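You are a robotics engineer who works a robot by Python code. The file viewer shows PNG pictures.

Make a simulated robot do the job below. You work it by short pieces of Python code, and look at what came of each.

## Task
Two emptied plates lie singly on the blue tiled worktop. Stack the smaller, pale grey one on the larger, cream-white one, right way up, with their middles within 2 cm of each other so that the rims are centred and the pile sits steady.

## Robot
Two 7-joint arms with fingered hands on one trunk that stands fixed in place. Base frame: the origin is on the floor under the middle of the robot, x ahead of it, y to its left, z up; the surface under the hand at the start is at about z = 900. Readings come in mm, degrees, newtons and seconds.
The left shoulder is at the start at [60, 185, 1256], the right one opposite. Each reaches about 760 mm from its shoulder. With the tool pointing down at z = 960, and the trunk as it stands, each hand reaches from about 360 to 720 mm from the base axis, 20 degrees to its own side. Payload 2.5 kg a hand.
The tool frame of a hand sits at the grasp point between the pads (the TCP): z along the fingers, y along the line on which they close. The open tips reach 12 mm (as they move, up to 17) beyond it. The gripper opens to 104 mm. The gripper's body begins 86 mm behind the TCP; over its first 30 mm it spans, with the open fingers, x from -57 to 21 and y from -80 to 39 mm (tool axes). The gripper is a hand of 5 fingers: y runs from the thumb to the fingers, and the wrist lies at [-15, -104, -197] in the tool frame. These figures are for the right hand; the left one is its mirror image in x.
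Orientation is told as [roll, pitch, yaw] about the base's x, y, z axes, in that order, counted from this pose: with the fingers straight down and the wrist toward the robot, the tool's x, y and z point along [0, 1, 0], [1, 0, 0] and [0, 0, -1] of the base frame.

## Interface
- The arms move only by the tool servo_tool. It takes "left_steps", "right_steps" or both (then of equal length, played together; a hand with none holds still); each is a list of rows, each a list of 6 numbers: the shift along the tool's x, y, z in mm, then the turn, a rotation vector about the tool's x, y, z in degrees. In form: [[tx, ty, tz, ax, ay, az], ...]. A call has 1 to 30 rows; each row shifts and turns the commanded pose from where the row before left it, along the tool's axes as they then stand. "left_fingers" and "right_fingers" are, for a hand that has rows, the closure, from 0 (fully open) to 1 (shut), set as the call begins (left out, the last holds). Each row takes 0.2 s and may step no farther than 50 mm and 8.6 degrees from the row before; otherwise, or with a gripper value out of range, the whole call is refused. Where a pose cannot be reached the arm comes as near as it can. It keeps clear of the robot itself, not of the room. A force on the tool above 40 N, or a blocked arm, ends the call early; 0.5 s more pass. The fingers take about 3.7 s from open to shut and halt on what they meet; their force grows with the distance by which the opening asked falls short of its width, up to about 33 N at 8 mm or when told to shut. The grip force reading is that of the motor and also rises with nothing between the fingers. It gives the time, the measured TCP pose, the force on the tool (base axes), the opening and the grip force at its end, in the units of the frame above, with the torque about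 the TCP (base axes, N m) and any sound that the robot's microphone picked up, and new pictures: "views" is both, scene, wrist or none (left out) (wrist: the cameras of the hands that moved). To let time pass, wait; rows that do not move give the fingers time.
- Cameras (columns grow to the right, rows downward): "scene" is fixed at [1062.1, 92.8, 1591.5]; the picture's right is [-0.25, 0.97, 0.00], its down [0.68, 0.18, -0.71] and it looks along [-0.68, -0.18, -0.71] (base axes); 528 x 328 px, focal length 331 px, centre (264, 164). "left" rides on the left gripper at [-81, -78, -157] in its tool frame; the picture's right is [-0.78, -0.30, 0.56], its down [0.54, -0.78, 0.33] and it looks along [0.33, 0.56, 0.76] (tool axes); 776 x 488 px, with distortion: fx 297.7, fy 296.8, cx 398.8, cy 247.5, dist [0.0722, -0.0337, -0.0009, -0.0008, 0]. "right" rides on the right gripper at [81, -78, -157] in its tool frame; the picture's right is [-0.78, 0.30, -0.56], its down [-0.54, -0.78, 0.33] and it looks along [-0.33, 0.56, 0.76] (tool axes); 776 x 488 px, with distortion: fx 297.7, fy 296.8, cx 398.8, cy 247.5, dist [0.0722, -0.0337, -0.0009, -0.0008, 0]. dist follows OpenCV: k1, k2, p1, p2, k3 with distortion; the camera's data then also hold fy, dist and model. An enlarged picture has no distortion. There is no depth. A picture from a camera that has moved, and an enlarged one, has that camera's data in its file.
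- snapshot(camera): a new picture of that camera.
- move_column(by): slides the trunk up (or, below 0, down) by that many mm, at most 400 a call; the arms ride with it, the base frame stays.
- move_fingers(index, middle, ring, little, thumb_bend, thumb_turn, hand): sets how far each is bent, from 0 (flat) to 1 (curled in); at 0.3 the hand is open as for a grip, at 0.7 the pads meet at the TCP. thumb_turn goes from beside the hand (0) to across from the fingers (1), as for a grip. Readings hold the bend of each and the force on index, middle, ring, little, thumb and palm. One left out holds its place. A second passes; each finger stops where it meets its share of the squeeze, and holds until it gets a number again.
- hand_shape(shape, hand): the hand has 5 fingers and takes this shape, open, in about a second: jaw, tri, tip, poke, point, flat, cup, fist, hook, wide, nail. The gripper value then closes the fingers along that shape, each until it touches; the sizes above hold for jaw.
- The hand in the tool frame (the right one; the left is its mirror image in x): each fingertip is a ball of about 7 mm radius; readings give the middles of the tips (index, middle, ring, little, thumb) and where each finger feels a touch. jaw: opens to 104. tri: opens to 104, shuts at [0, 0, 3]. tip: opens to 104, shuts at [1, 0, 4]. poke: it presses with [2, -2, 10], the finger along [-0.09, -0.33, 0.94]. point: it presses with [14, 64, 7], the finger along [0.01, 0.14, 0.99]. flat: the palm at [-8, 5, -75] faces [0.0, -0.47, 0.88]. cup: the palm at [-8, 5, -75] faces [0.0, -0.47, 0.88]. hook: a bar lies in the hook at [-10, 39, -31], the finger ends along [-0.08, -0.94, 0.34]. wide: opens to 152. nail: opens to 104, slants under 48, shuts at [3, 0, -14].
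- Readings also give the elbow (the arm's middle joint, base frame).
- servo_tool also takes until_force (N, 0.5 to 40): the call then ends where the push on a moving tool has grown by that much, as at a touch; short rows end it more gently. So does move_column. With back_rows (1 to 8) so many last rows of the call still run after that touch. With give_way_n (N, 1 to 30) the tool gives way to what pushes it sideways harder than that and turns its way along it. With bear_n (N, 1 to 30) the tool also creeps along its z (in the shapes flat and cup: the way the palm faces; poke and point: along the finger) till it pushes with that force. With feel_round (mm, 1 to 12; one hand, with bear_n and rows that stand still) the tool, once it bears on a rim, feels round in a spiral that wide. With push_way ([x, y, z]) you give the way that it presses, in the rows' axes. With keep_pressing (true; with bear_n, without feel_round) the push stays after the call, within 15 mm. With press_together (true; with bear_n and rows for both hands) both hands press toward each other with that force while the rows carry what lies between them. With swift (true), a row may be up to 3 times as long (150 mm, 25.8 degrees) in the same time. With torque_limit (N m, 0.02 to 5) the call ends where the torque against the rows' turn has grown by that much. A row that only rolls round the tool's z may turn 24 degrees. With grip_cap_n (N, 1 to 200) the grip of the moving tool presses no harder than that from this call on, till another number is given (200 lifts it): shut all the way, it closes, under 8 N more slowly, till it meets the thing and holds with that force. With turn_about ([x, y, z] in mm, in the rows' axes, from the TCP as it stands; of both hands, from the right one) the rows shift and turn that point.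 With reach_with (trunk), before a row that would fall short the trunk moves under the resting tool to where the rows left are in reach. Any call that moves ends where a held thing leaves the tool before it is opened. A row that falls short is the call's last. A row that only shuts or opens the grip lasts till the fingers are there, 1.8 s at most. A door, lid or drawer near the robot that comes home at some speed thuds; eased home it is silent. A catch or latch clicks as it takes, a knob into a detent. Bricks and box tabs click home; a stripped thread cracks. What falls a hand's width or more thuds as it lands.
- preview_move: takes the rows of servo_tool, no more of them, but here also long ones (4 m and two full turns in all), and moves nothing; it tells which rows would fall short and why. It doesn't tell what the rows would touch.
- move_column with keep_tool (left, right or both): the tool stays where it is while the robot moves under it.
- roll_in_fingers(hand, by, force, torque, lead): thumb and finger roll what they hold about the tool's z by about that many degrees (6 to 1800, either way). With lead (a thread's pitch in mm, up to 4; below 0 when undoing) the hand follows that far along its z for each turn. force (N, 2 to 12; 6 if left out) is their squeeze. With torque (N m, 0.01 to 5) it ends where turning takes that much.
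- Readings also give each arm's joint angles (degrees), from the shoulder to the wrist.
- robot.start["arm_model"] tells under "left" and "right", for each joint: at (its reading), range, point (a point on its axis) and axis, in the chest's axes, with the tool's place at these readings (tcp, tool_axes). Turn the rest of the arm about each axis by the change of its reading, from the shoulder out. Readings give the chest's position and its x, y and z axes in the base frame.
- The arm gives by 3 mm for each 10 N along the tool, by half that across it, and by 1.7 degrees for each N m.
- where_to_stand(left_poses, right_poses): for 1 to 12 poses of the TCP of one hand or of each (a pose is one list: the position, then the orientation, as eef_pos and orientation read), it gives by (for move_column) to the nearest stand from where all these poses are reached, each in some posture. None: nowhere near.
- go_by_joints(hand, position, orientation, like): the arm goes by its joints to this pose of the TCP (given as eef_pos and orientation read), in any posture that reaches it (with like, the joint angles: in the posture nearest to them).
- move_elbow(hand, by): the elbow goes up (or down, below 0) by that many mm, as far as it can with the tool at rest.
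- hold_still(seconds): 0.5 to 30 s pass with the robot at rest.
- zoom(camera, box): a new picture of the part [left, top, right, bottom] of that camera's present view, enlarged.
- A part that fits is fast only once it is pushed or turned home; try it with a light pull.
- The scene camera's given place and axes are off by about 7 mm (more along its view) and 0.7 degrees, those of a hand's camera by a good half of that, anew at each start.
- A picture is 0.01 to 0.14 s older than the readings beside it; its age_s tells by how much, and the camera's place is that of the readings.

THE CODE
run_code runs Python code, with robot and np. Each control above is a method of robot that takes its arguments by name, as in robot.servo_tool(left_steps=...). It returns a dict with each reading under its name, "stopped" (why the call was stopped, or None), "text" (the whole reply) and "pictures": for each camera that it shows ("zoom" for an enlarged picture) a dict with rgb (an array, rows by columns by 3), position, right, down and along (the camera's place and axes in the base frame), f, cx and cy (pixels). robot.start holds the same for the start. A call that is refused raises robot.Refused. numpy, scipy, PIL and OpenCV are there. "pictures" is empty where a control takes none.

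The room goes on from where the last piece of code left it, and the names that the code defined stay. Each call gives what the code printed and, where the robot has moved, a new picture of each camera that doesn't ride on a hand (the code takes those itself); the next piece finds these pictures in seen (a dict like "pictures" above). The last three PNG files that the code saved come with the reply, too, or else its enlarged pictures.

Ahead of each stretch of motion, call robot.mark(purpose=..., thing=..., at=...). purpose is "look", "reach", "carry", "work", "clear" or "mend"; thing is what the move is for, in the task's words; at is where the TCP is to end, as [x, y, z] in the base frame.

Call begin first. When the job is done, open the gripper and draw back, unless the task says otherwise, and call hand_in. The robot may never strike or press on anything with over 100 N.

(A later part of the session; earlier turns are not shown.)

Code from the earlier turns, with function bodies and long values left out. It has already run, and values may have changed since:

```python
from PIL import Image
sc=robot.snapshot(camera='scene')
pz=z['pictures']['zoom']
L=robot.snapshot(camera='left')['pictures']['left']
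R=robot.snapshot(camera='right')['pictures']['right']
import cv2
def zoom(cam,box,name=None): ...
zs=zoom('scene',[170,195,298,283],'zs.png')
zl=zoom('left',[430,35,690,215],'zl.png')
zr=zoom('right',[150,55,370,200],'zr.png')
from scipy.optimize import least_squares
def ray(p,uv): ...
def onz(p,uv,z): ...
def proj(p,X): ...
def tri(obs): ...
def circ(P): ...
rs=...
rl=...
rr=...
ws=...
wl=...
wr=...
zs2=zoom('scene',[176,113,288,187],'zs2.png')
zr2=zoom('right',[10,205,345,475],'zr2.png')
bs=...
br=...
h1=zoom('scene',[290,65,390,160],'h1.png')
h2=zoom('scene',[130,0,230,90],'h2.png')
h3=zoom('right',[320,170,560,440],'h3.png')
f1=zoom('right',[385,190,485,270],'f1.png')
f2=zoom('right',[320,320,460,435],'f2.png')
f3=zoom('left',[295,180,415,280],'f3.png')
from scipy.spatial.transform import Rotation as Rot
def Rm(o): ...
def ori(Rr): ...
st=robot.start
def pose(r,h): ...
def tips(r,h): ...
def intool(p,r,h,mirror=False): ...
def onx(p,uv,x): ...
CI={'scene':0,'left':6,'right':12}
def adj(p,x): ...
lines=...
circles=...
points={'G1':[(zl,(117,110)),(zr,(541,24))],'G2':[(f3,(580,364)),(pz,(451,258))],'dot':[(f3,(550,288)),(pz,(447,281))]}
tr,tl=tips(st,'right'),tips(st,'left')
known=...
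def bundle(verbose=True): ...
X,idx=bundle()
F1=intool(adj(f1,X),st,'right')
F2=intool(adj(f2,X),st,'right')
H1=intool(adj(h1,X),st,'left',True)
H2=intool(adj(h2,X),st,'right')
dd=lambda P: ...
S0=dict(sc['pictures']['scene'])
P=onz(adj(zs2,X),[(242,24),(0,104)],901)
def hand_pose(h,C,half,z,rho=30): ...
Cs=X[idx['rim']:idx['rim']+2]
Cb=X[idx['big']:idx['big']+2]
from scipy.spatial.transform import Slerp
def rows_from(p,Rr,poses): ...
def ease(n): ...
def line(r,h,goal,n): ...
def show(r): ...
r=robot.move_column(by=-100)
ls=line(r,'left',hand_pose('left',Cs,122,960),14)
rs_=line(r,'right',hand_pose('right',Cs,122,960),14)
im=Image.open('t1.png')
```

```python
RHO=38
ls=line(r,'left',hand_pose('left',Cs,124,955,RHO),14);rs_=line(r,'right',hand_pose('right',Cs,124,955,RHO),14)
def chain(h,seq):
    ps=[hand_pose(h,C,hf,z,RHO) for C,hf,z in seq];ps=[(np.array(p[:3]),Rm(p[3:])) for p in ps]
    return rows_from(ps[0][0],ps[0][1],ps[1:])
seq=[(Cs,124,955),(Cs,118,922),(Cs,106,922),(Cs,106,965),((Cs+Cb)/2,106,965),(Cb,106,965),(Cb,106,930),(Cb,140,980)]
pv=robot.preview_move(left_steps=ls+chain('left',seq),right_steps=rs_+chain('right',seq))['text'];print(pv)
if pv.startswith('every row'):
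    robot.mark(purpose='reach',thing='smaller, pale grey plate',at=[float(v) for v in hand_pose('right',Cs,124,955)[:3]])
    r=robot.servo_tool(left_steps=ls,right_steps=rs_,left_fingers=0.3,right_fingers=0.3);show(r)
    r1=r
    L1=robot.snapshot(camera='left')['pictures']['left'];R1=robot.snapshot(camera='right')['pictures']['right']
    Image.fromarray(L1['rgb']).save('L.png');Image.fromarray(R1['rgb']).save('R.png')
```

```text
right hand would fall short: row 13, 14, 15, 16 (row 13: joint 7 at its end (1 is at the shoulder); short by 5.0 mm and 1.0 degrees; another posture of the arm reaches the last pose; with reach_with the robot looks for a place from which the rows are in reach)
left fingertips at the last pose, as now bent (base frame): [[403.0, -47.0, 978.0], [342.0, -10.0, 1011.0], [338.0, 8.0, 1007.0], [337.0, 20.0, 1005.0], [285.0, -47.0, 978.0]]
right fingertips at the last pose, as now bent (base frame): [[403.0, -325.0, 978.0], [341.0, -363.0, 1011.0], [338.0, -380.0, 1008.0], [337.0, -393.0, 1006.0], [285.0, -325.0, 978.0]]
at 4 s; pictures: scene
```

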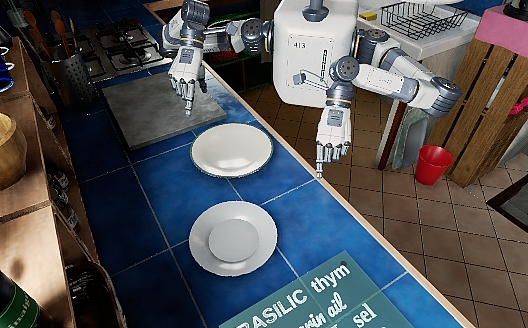

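```python
AM=st['arm_model']
def fk(h,q,chest):
    m=AM[h];T=np.eye(4);el=None
    for i in range(7):
        a=np.array(m['axis'][i]);a/=np.linalg.norm(a);p=np.array(m['point'][i])
        if i==3: el=T[:3,:3]@p+T[:3,3]
        D=np.eye(4);D[:3,:3]=Rot.from_rotvec(a*(q[i]-m['at'][i]),degrees=True).as_matrix();D[:3,3]=p-D[:3,:3]@p;T=T@D
    return T[:3,:3]@m['tcp']+T[:3,3]+chest,T[:3,:3]@np.array(m['tool_axes']).T,el+chest
ch=np.array(r['chest position'])
print(fk('right',r['right_joint angles'],ch))
def ik(h,P,q0,ez):
    p=np.array(P[:3]);Rq=Rm(P[3:])
    def f(q):
        a,b,e=fk(h,q,ch);return np.r_[a-p,5*Rot.from_matrix(b@Rq.T).as_rotvec(degrees=True),0.05*(e[2]-ez)]
    s=least_squares(f,q0);return s.x,np.abs(s.fun[:6]).max(),fk(h,s.x,ch)[2]
def hp(h,C,half,z,rho,yaw=0):
    s=1 if h=='left' else -1;a=np.radians(yaw)
    return [float(C[0]-s*half*np.sin(a)),float(C[1]+s*half*np.cos(a)),float(z),-s*rho,0,yaw]
for rho,yaw in((30,0),(34,0),(38,0),(38,4),(38,-4)):
    for ez in (1080,1120,1160):
        print(rho,yaw,ez,*ik('right',hp('right',Cs,118,922,rho,yaw),[80,40,-60,50,-90,60,-160],ez))
for rho in (30,32,33,34,35,36):
    RHO=rho
    ls=line(r,'left',hand_pose('left',Cs,120,952,RHO),14);rs_=line(r,'right',hand_pose('right',Cs,120,952,RHO),14)
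    seq=[(Cs,120,952),(Cs,114,922),(Cs,104,922),(Cs,104,960),((Cs+Cb)/2,104,965),(Cb,104,965),(Cb,104,930),(Cb,140,980)]
    print(rho,robot.preview_move(left_steps=ls+chain('left',seq),right_steps=rs_+chain('right',seq))['text'].split('\n')[0])
```

```text
(array([ 362.26, -270.25, 1088.57]), array([[-0.,  1.,  0.],
       [ 1.,  0.,  0.],
       [ 0.,  0., -1.]]), array([ 125.26, -447.55, 1130.  ]))
30 0 1080 [  68.18   33.87  -54.1    46.11  -94.04   53.32 -171.83] 5.684341886080801e-13 [ 280.82 -323.1  1080.  ]
30 0 1120 [  80.7    37.42  -87.56   46.11  -66.32   42.32 -174.4 ] 1.1368683772161603e-12 [ 283.69 -334.28 1120.  ]
30 0 1160 [  93.62   34.71 -121.37   46.1   -30.83   33.9  -186.39] 2.2737367544323206e-13 [ 291.82 -325.81 1160.  ]
34 0 1080 [  68.22   33.96  -54.87   43.2   -87.22   52.46 -175.54] 7.275957614183426e-12 [ 280.67 -323.35 1080.  ]
34 0 1120 [  81.01   37.19  -90.76   43.2   -55.59   41.76 -180.44] 8.185452315956354e-12 [ 284.3  -333.36 1120.  ]
34 0 1160 [  94.03   33.45 -127.76   43.19  -14.15   35.04 -195.88] 6.821210263296962e-13 [ 294.21 -321.75 1160.  ]
38 0 1080 [  68.34   33.75  -55.77   39.81  -80.1    52.1  -179.66] 4.774847184307873e-10 [ 281.3  -322.33 1080.  ]
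38 0 1120 [  81.44   36.55  -95.02   39.8   -43.48   41.97 -187.07] 2.2737367544323206e-13 [ 285.91 -330.87 1120.  ]
38 0 1160 [  94.54   31.19 -137.18   39.79    5.49   37.84 -205.63] 1.7053025658242404e-12 [ 298.38 -314.3  1160.  ]
38 4 1080 [  71.65   16.64    5.33   16.38 -132.43   66.82 -199.09] 0.23062424080785604 [ 311.27 -265.19 1093.46]
38 4 1120 [  84.55   23.27 -125.74   15.03   -2.51   53.75 -205.71] 2.2737367544323206e-13 [ 312.14 -277.87 1120.  ]
38 4 1160 [  80.11   17.22    2.97   -0.13 -129.45   61.28 -206.15] 0.43468850136025594 [ 317.16 -267.01 1131.23]
38 -4 1080 [  67.21   40.18  -62.36   52.29  -81.23   45.36 -167.49] 1.073122241878504e-12 [ 264.26 -346.75 1080.  ]
38 -4 1120 [  80.59   42.4   -92.83   52.28  -55.12   35.45 -173.6 ] 1.9186317134139238e-10 [ 269.77 -353.4  1120.  ]
38 -4 1160 [  94.02   38.97 -124.19   52.28  -18.44   28.73 -190.42] 5.684341886080801e-13 [ 280.51 -343.05 1160.  ]
30 every row is in reach
32 every row is in reach
33 right hand would fall short: row 15 (row 15: joint 7 at its end (1 is at the shoulder); short by 4.0 mm and 0.0 degrees; another posture of the arm reaches the last pose; with reach_with the robot looks for a place from which the rows are in reach)
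34 right hand would fall short: row 15 (row 15: joint 7 at its end (1 is at the shoulder); short by 19.0 mm and 0.0 degrees; another posture of the arm reaches the last pose; with reach_with the robot looks for a place from which the rows are in reach)
35 right hand would fall short: row 15 (row 15: joint 7 at its end (1 is at the shoulder); short by 20.0 mm and 1.0 degrees; another posture of the arm reaches the last pose; with reach_with the robot looks for a place from which the rows are in reach)
36 right hand would fall short: row 14, 15, 16 (row 14: joint 7 at its end (1 is at the shoulder); short by 4.0 mm and 0.0 degrees; another posture of the arm reaches the last pose; with reach_with the robot looks for a place from which the rows are in reach)
at 4 s; pictures: scene
```

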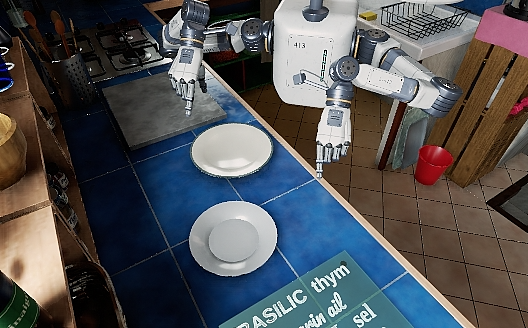

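```python
def chain(h,seq):
    ps=[hp(h,C,hf,z,RHO,YAW) for C,hf,z in seq];ps=[(np.array(p[:3]),Rm(p[3:])) for p in ps]
    return rows_from(ps[0][0],ps[0][1],ps[1:])
for RHO,YAW in((33,-4),(34,-5),(35,-5),(35,-6),(36,-7)):
    print(RHO,YAW)
    for hf in (114,102):
        print('  ',*ik('right',hp('right',Cs,hf,920,RHO,YAW),[80,40,-60,50,-90,60,-160],1090))
        print('  ',*ik('left',hp('left',Cs,hf,920,RHO,YAW),[80,20,-60,50,60,-60,130],1100))
    ls=line(r,'left',hp('left',Cs,120,952,RHO,YAW),14);rs_=line(r,'right',hp('right',Cs,120,952,RHO,YAW),14)
    seq=[(Cs,120,952),(Cs,114,919),(Cs,100,919),(Cs,100,960),((Cs+Cb)/2,100,965),(Cb,100,965),(Cb,100,930),(Cb,140,980)]
    print(robot.preview_move(left_steps=ls+chain('left',seq),right_steps=rs_+chain('right',seq))['text'].split('\n')[0])
```

```text
33 -4
   [  70.46   40.48  -68.44   55.15  -85.86   44.23 -161.78] 1.0762288959128577e-12 [ 267.35 -347.2  1090.  ]
   [ 76.87  18.5  -78.89  45.06  92.6  -40.08  25.12] 3.183231456205249e-12 [ 316.33  250.94 1100.  ]
   [  70.73   39.73  -69.29   56.3   -87.51   43.52 -159.06] 3.97338911902439e-12 [ 269.6  -344.26 1090.  ]
   [ 76.97  17.16 -79.22  45.07  91.11 -39.71  27.19] 1.6484591469634324e-11 [ 317.86  244.77 1100.  ]
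every row is in reach
34 -5
   [  70.23   41.67  -69.38   57.01  -85.55   42.81 -159.71] 2.4820867222828584e-12 [ 263.85 -351.6  1090.  ]
   [ 76.91  17.41 -78.63  41.81  97.04 -40.34  20.02] 6.096061259790201e-11 [ 317.57  246.   1100.  ]
   [  70.53   40.84  -70.19   58.04  -87.3    42.13 -156.98] 1.3642420526593924e-12 [ 266.4  -348.41 1090.  ]
   [ 77.01  16.21 -79.03  42.06  95.56 -39.82  22.19] 4.895355232292786e-10 [ 318.86  240.4  1100.  ]
every row is in reach
35 -5
   [  70.24   41.82  -69.84   56.57  -83.47   42.24 -160.84] 1.7669991486250878e-12 [ 263.43 -352.12 1090.  ]
   [ 76.96  17.6  -79.35  41.46  99.48 -39.74  18.83] 1.1368683772161603e-13 [ 317.38  246.79 1100.  ]
   [  70.53   41.01  -70.64   57.63  -85.24   41.51 -158.09] 5.260613878521821e-13 [ 265.92 -349.02 1090.  ]
   [ 77.05  16.41 -79.76  41.76  97.97 -39.17  21.04] 1.7763568394002505e-13 [ 318.65  241.31 1100.  ]
every row is in reach
35 -6
   [  69.99   42.82  -70.23   58.84  -85.39   41.37 -157.61] 1.0231815394945443e-12 [ 260.37 -355.8  1090.  ]
   [ 76.95  16.06 -78.15  38.07 101.41 -41.01  14.71] 1.1368683772161603e-13 [ 318.98  239.8  1100.  ]
   [  70.32   41.92  -71.02   59.74  -87.23   40.74 -154.87] 3.1516232622853463e-12 [ 263.21 -352.39 1090.  ]
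   [ 77.03  15.01 -78.66  38.6  100.   -40.32  16.97] 1.1368683772161603e-13 [ 319.99  234.9  1100.  ]
every row is in reach
36 -7
   [  69.73   43.94  -71.02   60.62  -85.36   39.93 -155.48] 2.8421709430404007e-12 [ 256.91 -359.81 1090.  ]
   [ 76.96  14.33 -77.21  33.63 105.46 -42.2    9.17] 2.2737367544323206e-13 [ 320.57  231.85 1100.  ]
   [  70.1    42.97  -71.79   61.42  -87.29   39.33 -152.71] 8.271893060611498e-12 [ 260.03 -356.2  1090.  ]
   [ 77.04  13.49 -77.96  34.55 104.25 -41.28  11.53] 6.950296846653794e-13 [ 321.27  227.88 1100.  ]
every row is in reach
at 4 s; pictures: scene
```

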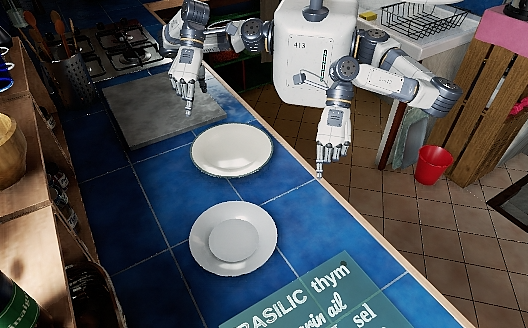

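```python
RHO,YAW=35,-5
ls=line(r,'left',hp('left',Cs,122,950,RHO,YAW),14);rs_=line(r,'right',hp('right',Cs,122,950,RHO,YAW),14)
robot.mark(purpose='reach',thing='smaller, pale grey plate',at=hp('right',Cs,122,950,RHO,YAW)[:3])
r=robot.servo_tool(left_steps=ls,right_steps=rs_,left_fingers=0.3,right_fingers=0.3);show(r)
r1=r
def snap(h,r,name=None):
    p=robot.snapshot(camera=h)['pictures'][h];p['cam']=h;p['Rt']=pose(r,h)[1] if h!='scene' else np.eye(3)
    if name: Image.fromarray(p['rgb']).save(name)
    return p
def zm(h,r,box,name=None):
    p=zoom(h,box,name);p['cam']=h;p['Rt']=pose(r,h)[1] if h!='scene' else np.eye(3);return p
L1=snap('left',r,'L.png');R1=snap('right',r,'R.png');s1=zm('scene',r,[155,175,305,285],'s1.png')
print(tips(r,'left'),tips(r,'right'))
```

```text
t 6.8 stopped None chest [-0.5, 0.3, 1155.7]
left {'eef_pos': [656.6, 35.6, 949.6], 'orientation': [-34.8, 0.2, -4.9], 'force': [0.1, 0.5, -0.3], 'torque': [0.02, -0.02, 0.01], 'opening': 73.0, 'finger forces': [0.0, 0.0, 0.0, 0.0, 0.0, 0.0], 'bend': [0.42, 0.93, 0.95, 0.96, 0.42, 1.0], 'fingertips': [[-0.4, 43.2, 3.9], [9.4, -2.8, -47.5], [25.3, -6.6, -56.2], [36.1, -7.8, -62.2], [0.4, -44.6, 3.2]], 'joint angles': [72.4, 16.6, -57.1, 44.0, 79.2, -50.9, 21.3], 'elbow': [316.7, 247.2, 1088.4]}
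right {'eef_pos': [635.9, -207.9, 947.9], 'orientation': [35.1, 0.1, -4.9], 'force': [0.5, -0.2, -0.2], 'torque': [0.01, 0.01, -0.05], 'opening': 75.2, 'finger forces': [0.1, 0.0, 0.0, 0.0, 0.0, 0.0], 'bend': [0.42, 0.93, 0.95, 0.96, 0.41, 1.0], 'fingertips': [[-0.9, 43.8, 4.0], [-9.3, -2.1, -46.7], [-25.9, -7.4, -55.0], [-35.2, -7.7, -62.3], [-0.4, -44.3, 3.5]], 'joint angles': [57.7, 32.4, -28.2, 57.1, -112.3, 62.7, -163.3], 'elbow': [267.3, -321.9, 1046.6]}
[[699.41  29.37 946.48]
 [656.9   70.53 983.25]
 [654.65  88.81 981.33]
 [654.5  101.16 980.1 ]
 [612.03  37.92 946.9 ]] [[ 679.67 -210.08  944.03]
 [ 630.92 -242.06  980.76]
 [ 624.07 -259.89  978.02]
 [ 622.76 -271.63  978.64]
 [ 591.9  -202.44  944.88]]
at 7 s; pictures: scene, L.png, R.png, s1.png
```

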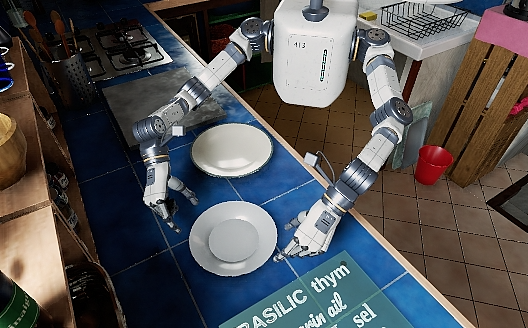

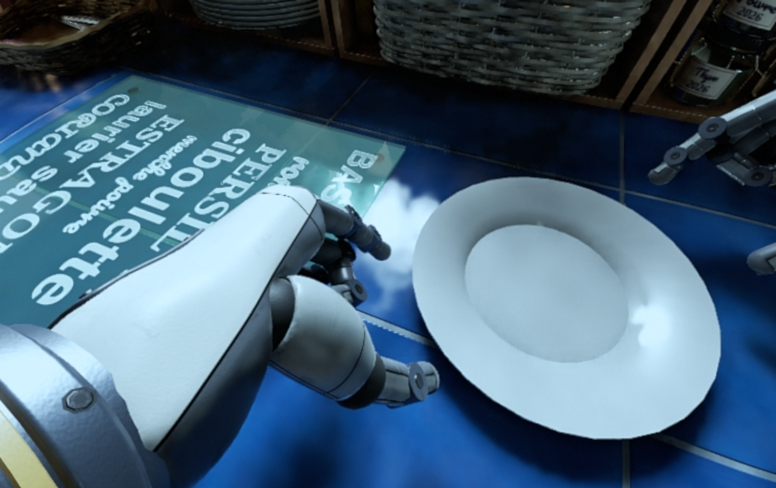

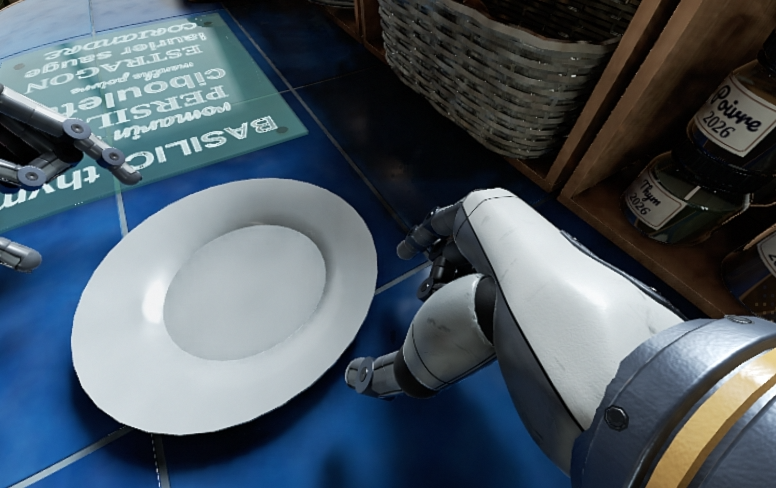

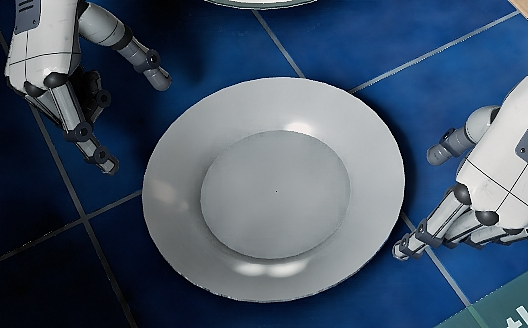

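```python
from scipy.ndimage import map_coordinates, gaussian_filter
def edgepts(p,pts,w=5,n=40,sign=-1,chan=0):
    (cx,cy),(a,b),an=cv2.fitEllipse(np.array(pts,np.float32))
    from scipy.interpolate import splprep,splev
    P=np.array(pts+[pts[0]],float);tck,_=splprep(P.T,s=0,per=True);u=np.linspace(0,1,n,endpoint=False)
    Q=np.array(splev(u,tck)).T;T=np.array(splev(u,tck,der=1)).T;N=np.c_[T[:,1],-T[:,0]];N/=np.linalg.norm(N,axis=1,keepdims=True)
    N*=np.sign(((Q-[cx,cy])*N).sum(1))[:,None]
    g=gaussian_filter(p['rgb'][:,:,chan].astype(float),0.7);s=np.arange(-w,w+.01,.25);out=[]
    for q,nn in zip(Q,N):
        v=map_coordinates(g,[q[1]+s*nn[1],q[0]+s*nn[0]],order=3);d=np.gradient(v)*sign
        out.append(q+nn*s[np.argmax(d)])
    return np.array(out)
e1=edgepts(L1,[(520,177),(470,187),(432,215),(413,260),(418,310),(445,358),(500,405),(560,432),(620,438),(675,423),(710,390),(721,345),(705,290),(670,240),(620,203),(570,184)])
e2=edgepts(R1,[(270,178),(215,186),(160,210),(112,248),(82,295),(72,345),(85,392),(125,425),(180,434),(240,424),(300,392),(350,343),(375,290),(373,240),(350,205),(315,186)])
circles['rim']+=[(L1,e1),(R1,e2)]
circles['well']+=[(L1,[(530,224),(490,232),(466,265),(472,303),(510,343),(570,362),(615,345),(628,310),(612,270),(575,238)]),(R1,[(270,225),(220,235),(178,268),(164,310),(180,347),(225,360),(280,343),(318,305),(326,270),(308,237)])]
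lines['L1']+=[(L1,[(370,319),(430,342),(665,439),(770,480)]),(R1,[(119,195),(125,230),(156,440),(164,485)])]
lines['L2']+=[(L1,[(626,445),(626,485),(622,130)]),(R1,[(20,478),(120,433),(380,290),(420,268)])]
lines['L4']+=[(L1,[(630,192),(770,225)]),(R1,[(330,138),(400,218)])]
points['G1']+=[(L1,(406,147)),(R1,(308,132))]
tr,tl=tips(r1,'right'),tips(r1,'left')
known+=[(L1,(381,251),tl[0]),(L1,(425,378),tl[4]),(L1,(659,176),tr[0]),(L1,(761,261),tr[4]),(R1,(406,250),tr[0]),(R1,(359,374),tr[4]),(R1,(131,175),tl[0]),(R1,(29,260),tl[4]),
(s1,(110,166),tr[0]),(s1,(162,82),tr[4]),(s1,(401,251),tl[0]),(s1,(436,156),tl[4])]
X,idx=bundle()
for p,e in((L1,e1),(R1,e2)):
    print(circ(onz(adj(p,X),e,X[idx['rim']+2])))
print([np.linalg.norm(np.cross(ray(adj(p,X),u)[0],Y-adj(p,X)['position'])).round(1) for p,u,Y in known])
a=zm('scene',r,[215,255,275,290],'a.png');im=Image.open('a.png'); im.resize((im.width*2,im.height*2),Image.LANCZOS).save('a.png')
```

```text
rms 0.8867486625613976 cams [[ 5.49  3.57  6.89 -0.57  0.74 -0.98]
 [-0.37  2.07  5.73  0.46 -0.15  0.3 ]
 [-4.51  1.13 -2.27  0.31 -0.07 -0.28]] z0 899.2767286364316 0.4691203770596426
rim [647.08 -86.45 922.36 105.46] [0.38 0.31 0.41 0.17]
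well [647.18 -86.65 904.6   61.22] [0.42 0.36 0.52 0.18]
big [ 343.81 -187.6   922.15  128.43] [0.54 0.49 0.74 0.27]
G1 [848.6  -54.86 906.76]
G2 [615.73 178.82 904.08]
dot [649.67 177.96 902.94]
L1 135.03587596339196 -440.4006418863121
L2 -134.99379484342725 -335.8073671570137
L3 -135.38826292781997 -0.45430909427158295
L4 135.0377063446802 -661.2466818657948
(array([647.46, -86.27]), np.float64(105.53845671231224), np.float64(0.632420629341672))
(array([647.22, -86.4 ]), np.float64(105.5015559291037), np.float64(0.2630277643726009))
[np.float64(1.2), np.float64(2.5), np.float64(1.3), np.float64(3.2), np.float64(0.5), np.float64(0.8), np.float64(0.4), np.float64(0.9), np.float64(1.5), np.float64(1.4), np.float64(2.2), np.float64(1.3), np.float64(1.0), np.float64(1.2), np.float64(1.8), np.float64(0.4), np.float64(0.8), np.float64(1.2), np.float64(0.7), np.float64(1.0), np.float64(0.9), np.float64(2.0), np.float64(1.6), np.float64(0.1), np.float64(0.8), np.float64(0.5), np.float64(0.5)]
at 7 s; pictures: a.png
```

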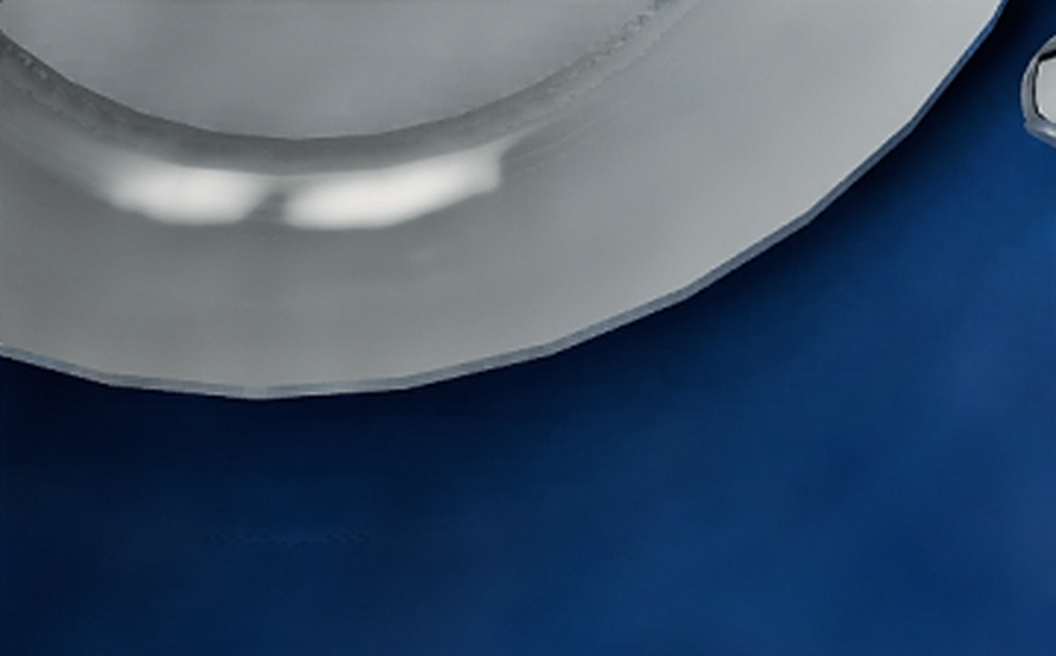

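```python
Cs=X[idx['rim']:idx['rim']+2].copy();Cb=X[idx['big']:idx['big']+2].copy()
def path(r,h,seq):
    ps=[hp(h,C,hf,z,RHO,YAW) for C,hf,z in seq]
    return rows_from(*pose(r,h),[(np.array(p[:3]),Rm(p[3:])) for p in ps])
seq=[(Cs,120,944),(Cs,117,935),(Cs,114,926),(Cs,111,920),(Cs,108,917),(Cs,106,916.5),(Cs,105,916.5)]
robot.mark(purpose='reach',thing='smaller, pale grey plate',at=hp('right',Cs,103,916.5,RHO,YAW)[:3])
r=robot.servo_tool(left_steps=path(r,'left',seq),right_steps=path(r,'right',seq),until_force=6);show(r)
def tipinfo(r,C):
    for h in('left','right'):
        T=tips(r,h)[[0,4]];print(h,'tip r',np.linalg.norm(T[:,:2]-C,axis=1),'z',T[:,2])
tipinfo(r,Cs)
L2=snap('left',r,'L.png');R2=snap('right',r,'R.png');s1_=zm('scene',r,[155,175,305,285],'s1.png')
```

```text
t 8.9 stopped None chest [-0.5, 0.3, 1155.7]
left {'eef_pos': [655.3, 18.2, 916.2], 'orientation': [-35.2, 0.0, -5.0], 'force': [0.4, 0.1, -0.8], 'torque': [0.03, -0.02, -0.01], 'opening': 73.0, 'finger forces': [0.0, 0.0, 0.0, 0.1, 0.0, 0.0], 'bend': [0.42, 0.93, 0.95, 0.96, 0.42, 1.0], 'fingertips': [[-0.4, 43.2, 3.9], [9.4, -2.8, -47.5], [25.3, -6.6, -56.2], [36.1, -7.8, -62.2], [0.4, -44.6, 3.2]], 'joint angles': [69.3, 13.2, -56.8, 40.5, 78.5, -46.6, 19.1], 'elbow': [314.2, 233.5, 1073.9]}
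right {'eef_pos': [637.7, -190.9, 917.5], 'orientation': [35.1, 0.1, -4.9], 'force': [0.3, 0.1, 0.4], 'torque': [-0.01, -0.01, -0.02], 'opening': 75.2, 'finger forces': [0.1, 0.0, 0.0, 0.1, 0.0, 0.0], 'bend': [0.42, 0.93, 0.95, 0.96, 0.41, 1.0], 'fingertips': [[-0.9, 43.8, 4.0], [-9.3, -2.1, -46.7], [-25.9, -7.4, -55.0], [-35.2, -7.7, -62.3], [-0.4, -44.3, 3.5]], 'joint angles': [55.0, 30.3, -29.5, 56.1, -113.2, 58.4, -163.6], 'elbow': [266.3, -312.9, 1035.9]}
left tip r [110.78 113.03] z [913.24 913.35]
right tip r [112.04 112.46] z [913.63 914.48]
at 9 s; pictures: scene, L.png, R.png, s1.png
```

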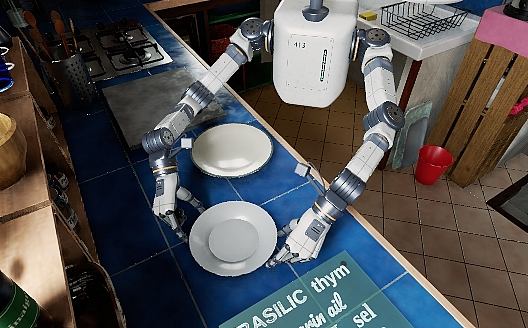

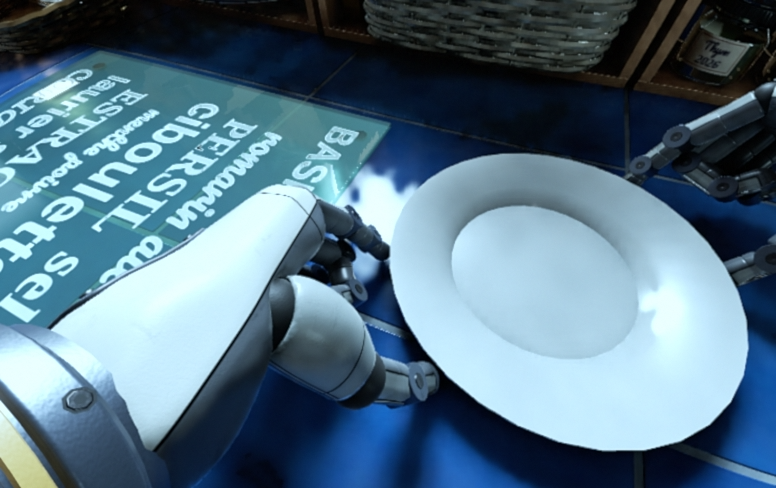

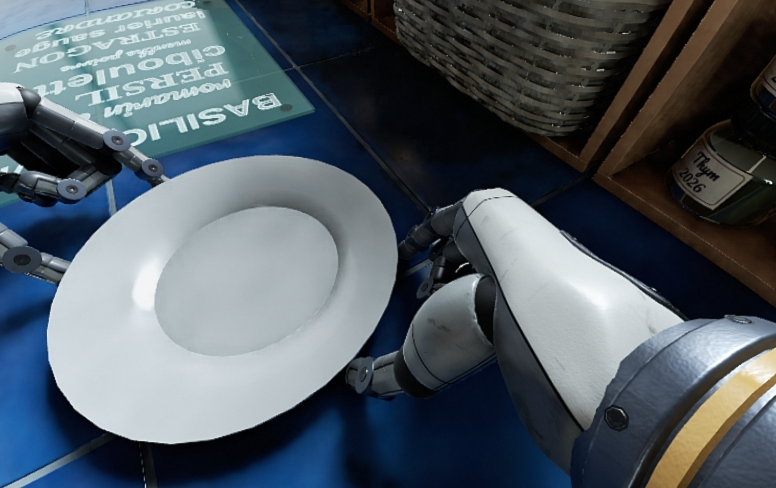

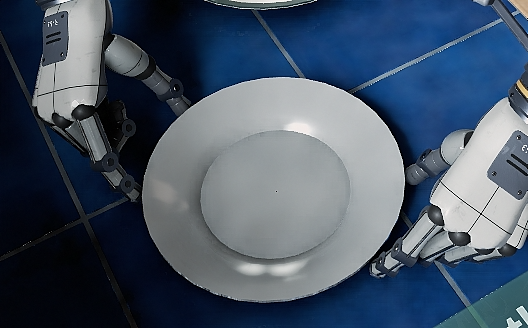

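```python
def mid_about(r):
    pl,_=pose(r,'left');pr,Rr=pose(r,'right');return [float(v) for v in Rr.T@((pl-pr)/2)]
def wrows(r,h,D):
    Rr=pose(r,h)[1];return [[float(v) for v in Rr.T@np.array(d,float)]+[0,0,0] for d in D]
D=[[0.5,0,0]]+[[0,0,0]]*5
r=robot.servo_tool(left_steps=wrows(r,'left',D),right_steps=wrows(r,'right',D),bear_n=5,press_together=True,turn_about=mid_about(r));print(r['text']);tipinfo(r,Cs)
L2=snap('left',r,'L.png');R2=snap('right',r,'R.png');s1_=zm('scene',r,[155,175,305,285],'s1.png')
```

```text
time_s: 10.6
left_eef_pos: [654.8, 11.7, 914.4]
left_orientation: [-35.1, -0.1, -4.9]
left_force: [1.1, 2.1, -1.7]
left_mean force: [-0.12, 1.99, -0.51]
left_torque: [0.0, -0.03, -0.09]
left_opening: 70.0
left_finger_force: 0.1
left_shape: tip
left_bend: [0.42, 0.93, 0.95, 0.96, 0.42, 1.0]
left_finger forces: [0.9, 0.0, 0.0, 0.1, 1.8, 0.0]
left_fingertips: [[1.3, 44.4, 3.4], [9.4, -2.8, -47.5], [25.3, -6.6, -56.2], [36.1, -7.8, -62.2], [3.2, -44.3, 2.9]]
left_touch: [[-4.3, 43.5, -1.0], -, -, -, [-5.2, -43.5, -0.9]]
left_joint angles: [69.3, 12.4, -57.2, 40.6, 77.5, -46.3, 20.4]
left_elbow: [312.4, 228.1, 1072.4]
right_eef_pos: [639.4, -183.9, 916.4]
right_orientation: [35.0, 0.1, -4.9]
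right_force: [0.1, -2.1, 0.9]
right_mean force: [0.0, -2.29, -0.3]
right_torque: [0.05, 0.02, 0.06]
right_opening: 59.9
right_finger_force: 1.8
right_shape: tip
right_bend: [0.46, 0.97, 0.99, 1.0, 0.47, 1.0]
right_finger forces: [0.9, 0.0, 0.1, 0.0, 1.8, 0.0]
right_fingertips: [[0.2, 37.1, 4.0], [-8.6, -3.4, -52.5], [-23.2, -6.8, -61.3], [-36.4, -7.2, -67.3], [-2.0, -37.4, 3.2]]
right_touch: [[6.2, 37.8, -3.6], -, -, -, [3.6, -37.9, -4.9]]
right_joint angles: [55.2, 29.4, -30.2, 56.1, -114.0, 57.9, -162.5]
right_elbow: [267.2, -308.2, 1031.3]
left joints allow a turn about the tool's z of: [10.0, -40.0]
right joints allow a turn about the tool's z of: [70.0, 0.0]
trunk travel left (down, up): [-551.0, 389.0]
chest position: [-0.2, 0.3, 1155.7]
chest axes: [[1.0, 0.0, -0.0003], [0.0, 1.0, 0.0], [0.0003, 0.0, 1.0]]
left tip r [106.91 109.11] z [910.95 910.11]
right tip r [102.5  104.24] z [913.17 912.7 ]
at 11 s; pictures: scene, L.png, R.png, s1.png
```

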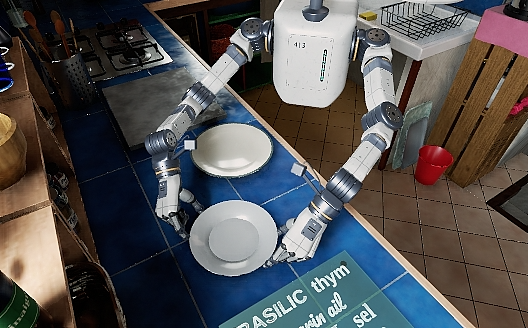

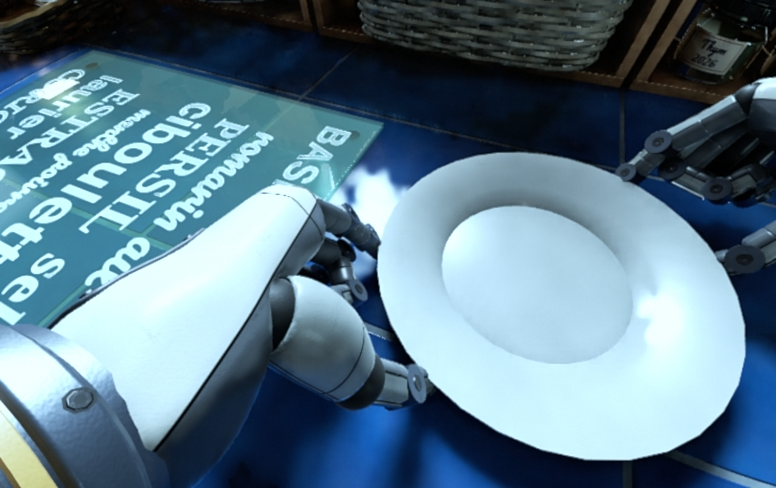

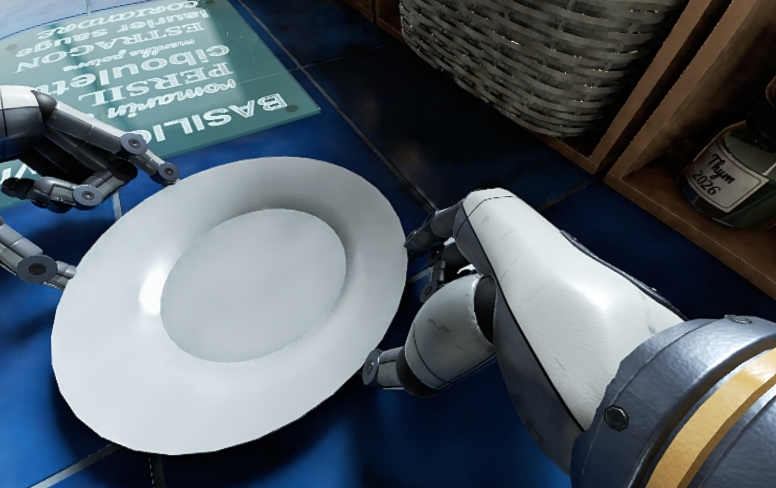

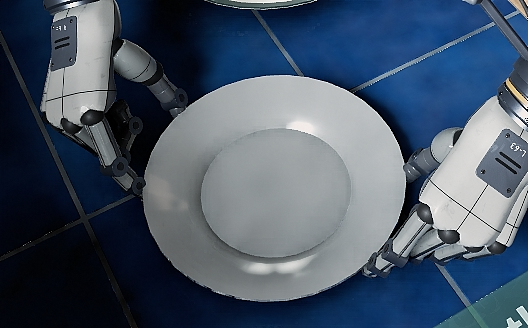

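```python
def ring(c,n,rad,ang):
    n=np.array(n,float);n/=np.linalg.norm(n);u=np.cross([0,1,0],n);u/=np.linalg.norm(u);v=np.cross(n,u)
    return c+rad*(np.cos(ang)[:,None]*u+np.sin(ang)[:,None]*v)
def find_edges(p,c,n,rad,w,ang=None,sign=-1):
    if ang is None: ang=np.linspace(0,2*np.pi,72,endpoint=False)
    q=adj(p,X);Q=proj(q,ring(c,n,rad,ang));T=proj(q,ring(c,n,rad,ang+.01))-Q;N=np.c_[T[:,1],-T[:,0]];N/=np.linalg.norm(N,axis=1,keepdims=True)
    N*=np.sign(((Q-proj(q,c))*N).sum(1))[:,None]
    g=gaussian_filter(p['rgb'][:,:,0].astype(float),0.7);s=np.arange(-w,w+.01,.25);out=[];H,W=g.shape
    for a,nn in zip(Q,N):
        if not(w<a[0]<W-w and w<a[1]<H-w): continue
        d=np.gradient(map_coordinates(g,[a[1]+s*nn[1],a[0]+s*nn[0]],order=3))*sign
        out.append(a+nn*s[np.argmax(d)])
    return np.array(out)
def fit_plate(ps,c,rad=105.5,ws=(14,5)):
    x=np.r_[c,0,0.]
    for w in ws:
        E=[(adj(p,X),find_edges(p,x[:3],[x[3],x[4],1],rad,w)) for p in ps]
        def f(x):
            n=np.array([x[3],x[4],1]);o=[]
            for q,e in E:
                d=ray(q,e);P=q['position']+d*(((x[:3]-q['position'])@n)/(d@n))[:,None];o.append(np.linalg.norm(P-x[:3],axis=1)-rad)
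            return np.concatenate(o)
        s=least_squares(f,x,loss='cauchy',f_scale=.6);x=s.x
    print('plate',x[:3],'normal tilt deg',np.degrees(x[3:]),'med res',np.median(np.abs(s.fun)).round(2));return x
fit_plate([L1,R1],[*Cs,922]);xp=fit_plate([L2,R2],[*Cs,922])
def touches(r,c):
    for h in('left','right'):
        p,Rr=pose(r,h)
        for t in r.get(h+'_touch',[]) or []:
            if isinstance(t,(list,tuple,np.ndarray)):
                T=p+Rr@np.array(t);print(h,T,np.linalg.norm(T[:2]-c[:2]).round(1))
print(r['left_touch']);touches(r,xp)
a=zm('left',r,[590,110,776,300],'a.png');b=zm('right',r,[0,110,200,310],'b.png')
```

```text
plate [647.17 -86.59 922.29] normal tilt deg [-0.05 -0.16] med res 0.13
plate [645.98 -84.82 924.87] normal tilt deg [0.67 1.47] med res 0.47
[[-4.3, 43.5, -1.0], None, None, None, [-5.2, -43.5, -0.9]]
left [697.88   5.05 917.77] 103.8
left [611.13  11.69 918.05] 102.6
right [ 677.33 -184.13  922.84] 104.1
right [ 601.66 -180.53  922.54] 105.5
at 11 s; pictures: a.png, b.png
```

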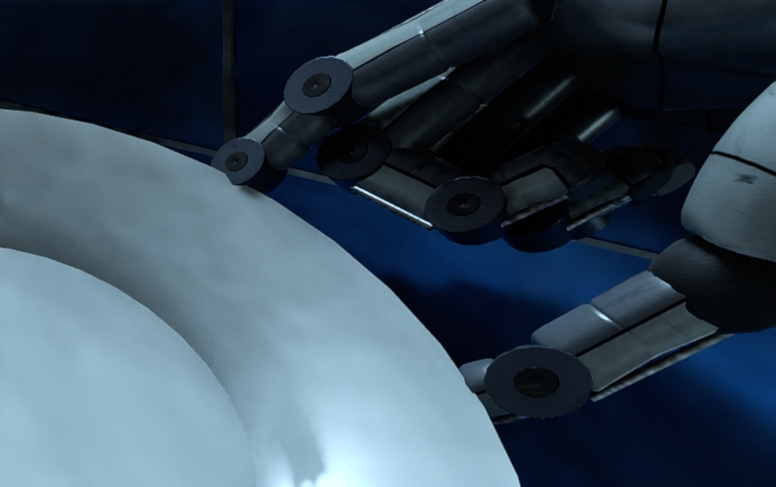

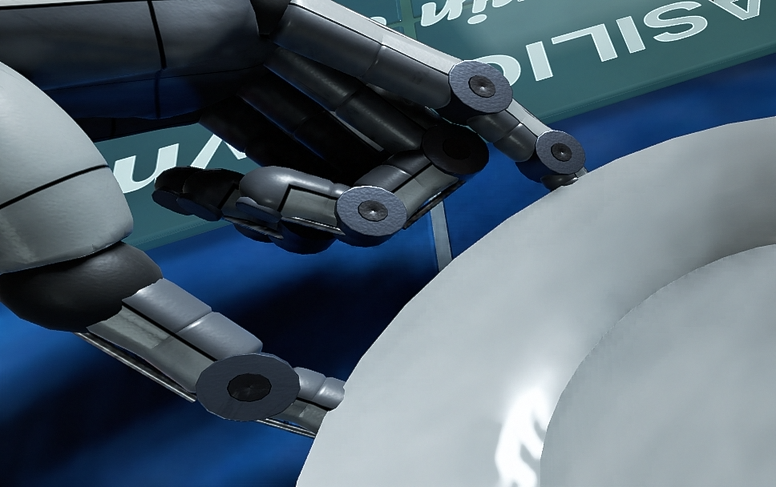

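```python
robot.mark(purpose='carry',thing='smaller, pale grey plate',at=hp('right',Cb,98,928,RHO,YAW)[:3])
r=robot.move_column(by=45);print(r['text'])
L3=snap('left',r,'L.png');R3=snap('right',r,'R.png')
xp=fit_plate([L3,R3],xp[:3]+[0,0,43]);touches(r,xp);tipinfo(r,xp[:2])
```

```text
time_s: 11.8
left_eef_pos: [654.6, 9.8, 960.8]
left_orientation: [-35.4, 0.0, -5.1]
left_force: [-0.1, 0.0, 0.7]
left_torque: [-0.02, 0.03, 0.01]
left_opening: 67.3
left_finger_force: 0.1
left_shape: tip
left_bend: [0.46, 0.93, 0.96, 0.96, 0.43, 1.0]
left_finger forces: [0.0, 0.0, 0.0, 0.0, 0.0, 0.0]
left_fingertips: [[0.2, 36.7, 4.8], [8.5, -4.0, -48.8], [25.3, -6.6, -56.2], [36.1, -7.8, -62.2], [-0.7, -37.2, 3.8]]
left_joint angles: [69.3, 12.2, -57.0, 40.5, 77.4, -46.2, 20.4]
left_elbow: [314.5, 224.9, 1115.7]
right_eef_pos: [640.1, -181.0, 962.5]
right_orientation: [34.8, -0.1, -5.1]
right_force: [-0.6, -1.2, -0.8]
right_torque: [0.02, -0.02, 0.01]
right_opening: 69.5
right_finger_force: 0.9
right_shape: tip
right_bend: [0.43, 0.94, 0.96, 0.97, 0.43, 1.0]
right_finger forces: [0.5, 0.0, 0.0, 0.0, 0.7, 0.0]
right_fingertips: [[-0.1, 42.3, 3.1], [-9.0, -3.4, -49.1], [-24.6, -6.7, -57.2], [-37.0, -7.3, -62.7], [-1.2, -42.6, 3.7]]
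right_touch: [[6.4, 42.3, -0.3], -, -, -, [6.4, -42.8, -3.9]]
right_joint angles: [55.0, 29.5, -30.3, 56.8, -114.5, 57.9, -161.8]
right_elbow: [267.2, -309.1, 1080.1]
trunk travel left (down, up): [-596.0, 344.0]
chest position: [-0.9, -0.1, 1201.0]
chest axes: [[1.0, 0.0, -0.0003], [0.0, 1.0, 0.0001], [0.0003, -0.0001, 1.0]]
plate [643.29 -83.24 972.02] normal tilt deg [-6.16  3.94] med res 1.18
right [ 682.68 -179.7   966.47] 104.2
right [ 597.73 -174.18  969.28] 101.7
left tip r [99.33 97.13] z [956.77 958.11]
right tip r [107.22 103.41] z [959.97 958.7 ]
at 12 s; pictures: scene, L.png, R.png
```

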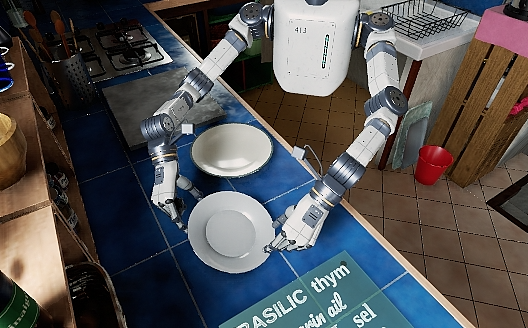

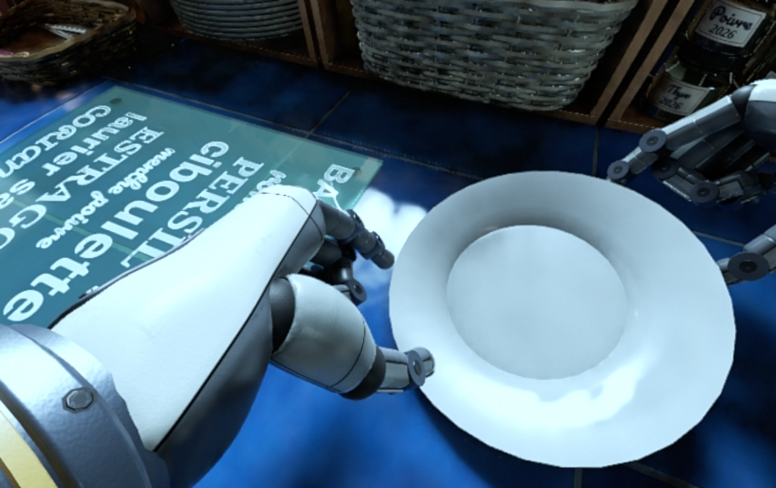

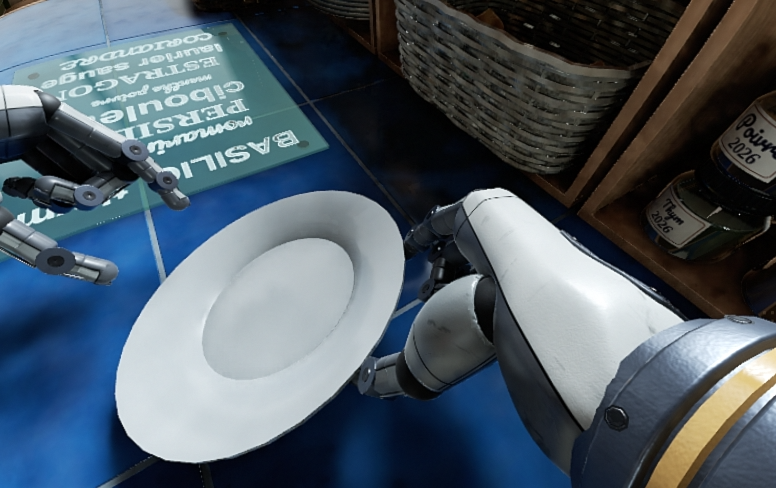

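```python
r=robot.hold_still(seconds=1.5);print(r['text'])
L3=snap('left',r,'L.png');R3=snap('right',r,'R.png')
xp=fit_plate([L3,R3],np.array([645,-82,940.]),ws=(40,25,12,5));touches(r,xp);tipinfo(r,xp[:2])
a=zm('left',r,[590,110,776,300],'a.png');b=zm('right',r,[0,110,220,310],'b.png');c=zm('right',r,[330,190,470,410],'c.png')
```

```text
time_s: 13.3
left_eef_pos: [654.9, 10.2, 960.8]
left_orientation: [-35.4, 0.0, -5.1]
left_force: [0.1, 0.8, -0.5]
left_mean force: [0.11, -0.02, -0.04]
left_torque: [-0.04, 0.0, 0.01]
left_opening: 76.8
left_finger_force: 0.0
left_shape: tip
left_bend: [0.41, 0.93, 0.95, 0.96, 0.4, 1.0]
left_finger forces: [0.0, 0.0, 0.0, 0.1, 0.0, 0.1]
left_fingertips: [[0.0, 43.2, 4.1], [8.7, -2.4, -46.4], [24.6, -7.3, -54.8], [37.5, -8.0, -62.3], [-0.1, -44.7, 3.5]]
left_joint angles: [69.4, 12.3, -57.0, 40.5, 77.4, -46.3, 20.4]
left_elbow: [314.5, 224.9, 1115.7]
right_eef_pos: [640.1, -181.2, 962.8]
right_orientation: [34.8, 0.0, -5.1]
right_force: [-0.1, -1.5, -0.8]
right_mean force: [-0.05, -0.74, -0.87]
right_torque: [0.01, 0.0, 0.0]
right_opening: 69.5
right_finger_force: 1.4
right_shape: tip
right_bend: [0.43, 0.94, 0.96, 0.97, 0.43, 1.0]
right_finger forces: [0.4, 0.0, 0.0, 0.0, 0.7, 0.0]
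right_fingertips: [[-0.1, 42.3, 3.1], [-8.7, -2.8, -48.3], [-24.6, -6.7, -57.2], [-37.0, -7.3, -62.7], [-1.2, -42.6, 3.7]]
right_touch: [[7.1, 41.5, 1.4], -, -, -, [5.6, -43.4, -4.2]]
right_joint angles: [55.0, 29.6, -30.3, 56.9, -114.5, 57.9, -161.8]
right_elbow: [267.2, -309.1, 1080.1]
trunk travel left (down, up): [-596.0, 344.0]
chest position: [-1.1, -0.1, 1200.9]
chest axes: [[1.0, 0.0, -0.0001], [0.0, 1.0, 0.0001], [0.0001, -0.0001, 1.0]]
plate [642.35 -88.44 941.33] normal tilt deg [ 3.53 18.93] med res 0.44
right [ 682.02 -178.29  965.7 ] 98.2
right [ 597.07 -175.15  969.44] 97.8
left tip r [107.75 105.54] z [957.46 958.  ]
right tip r [102.94  98.51] z [960.2  959.08]
at 13 s; pictures: scene, a.png, b.png, c.png
```

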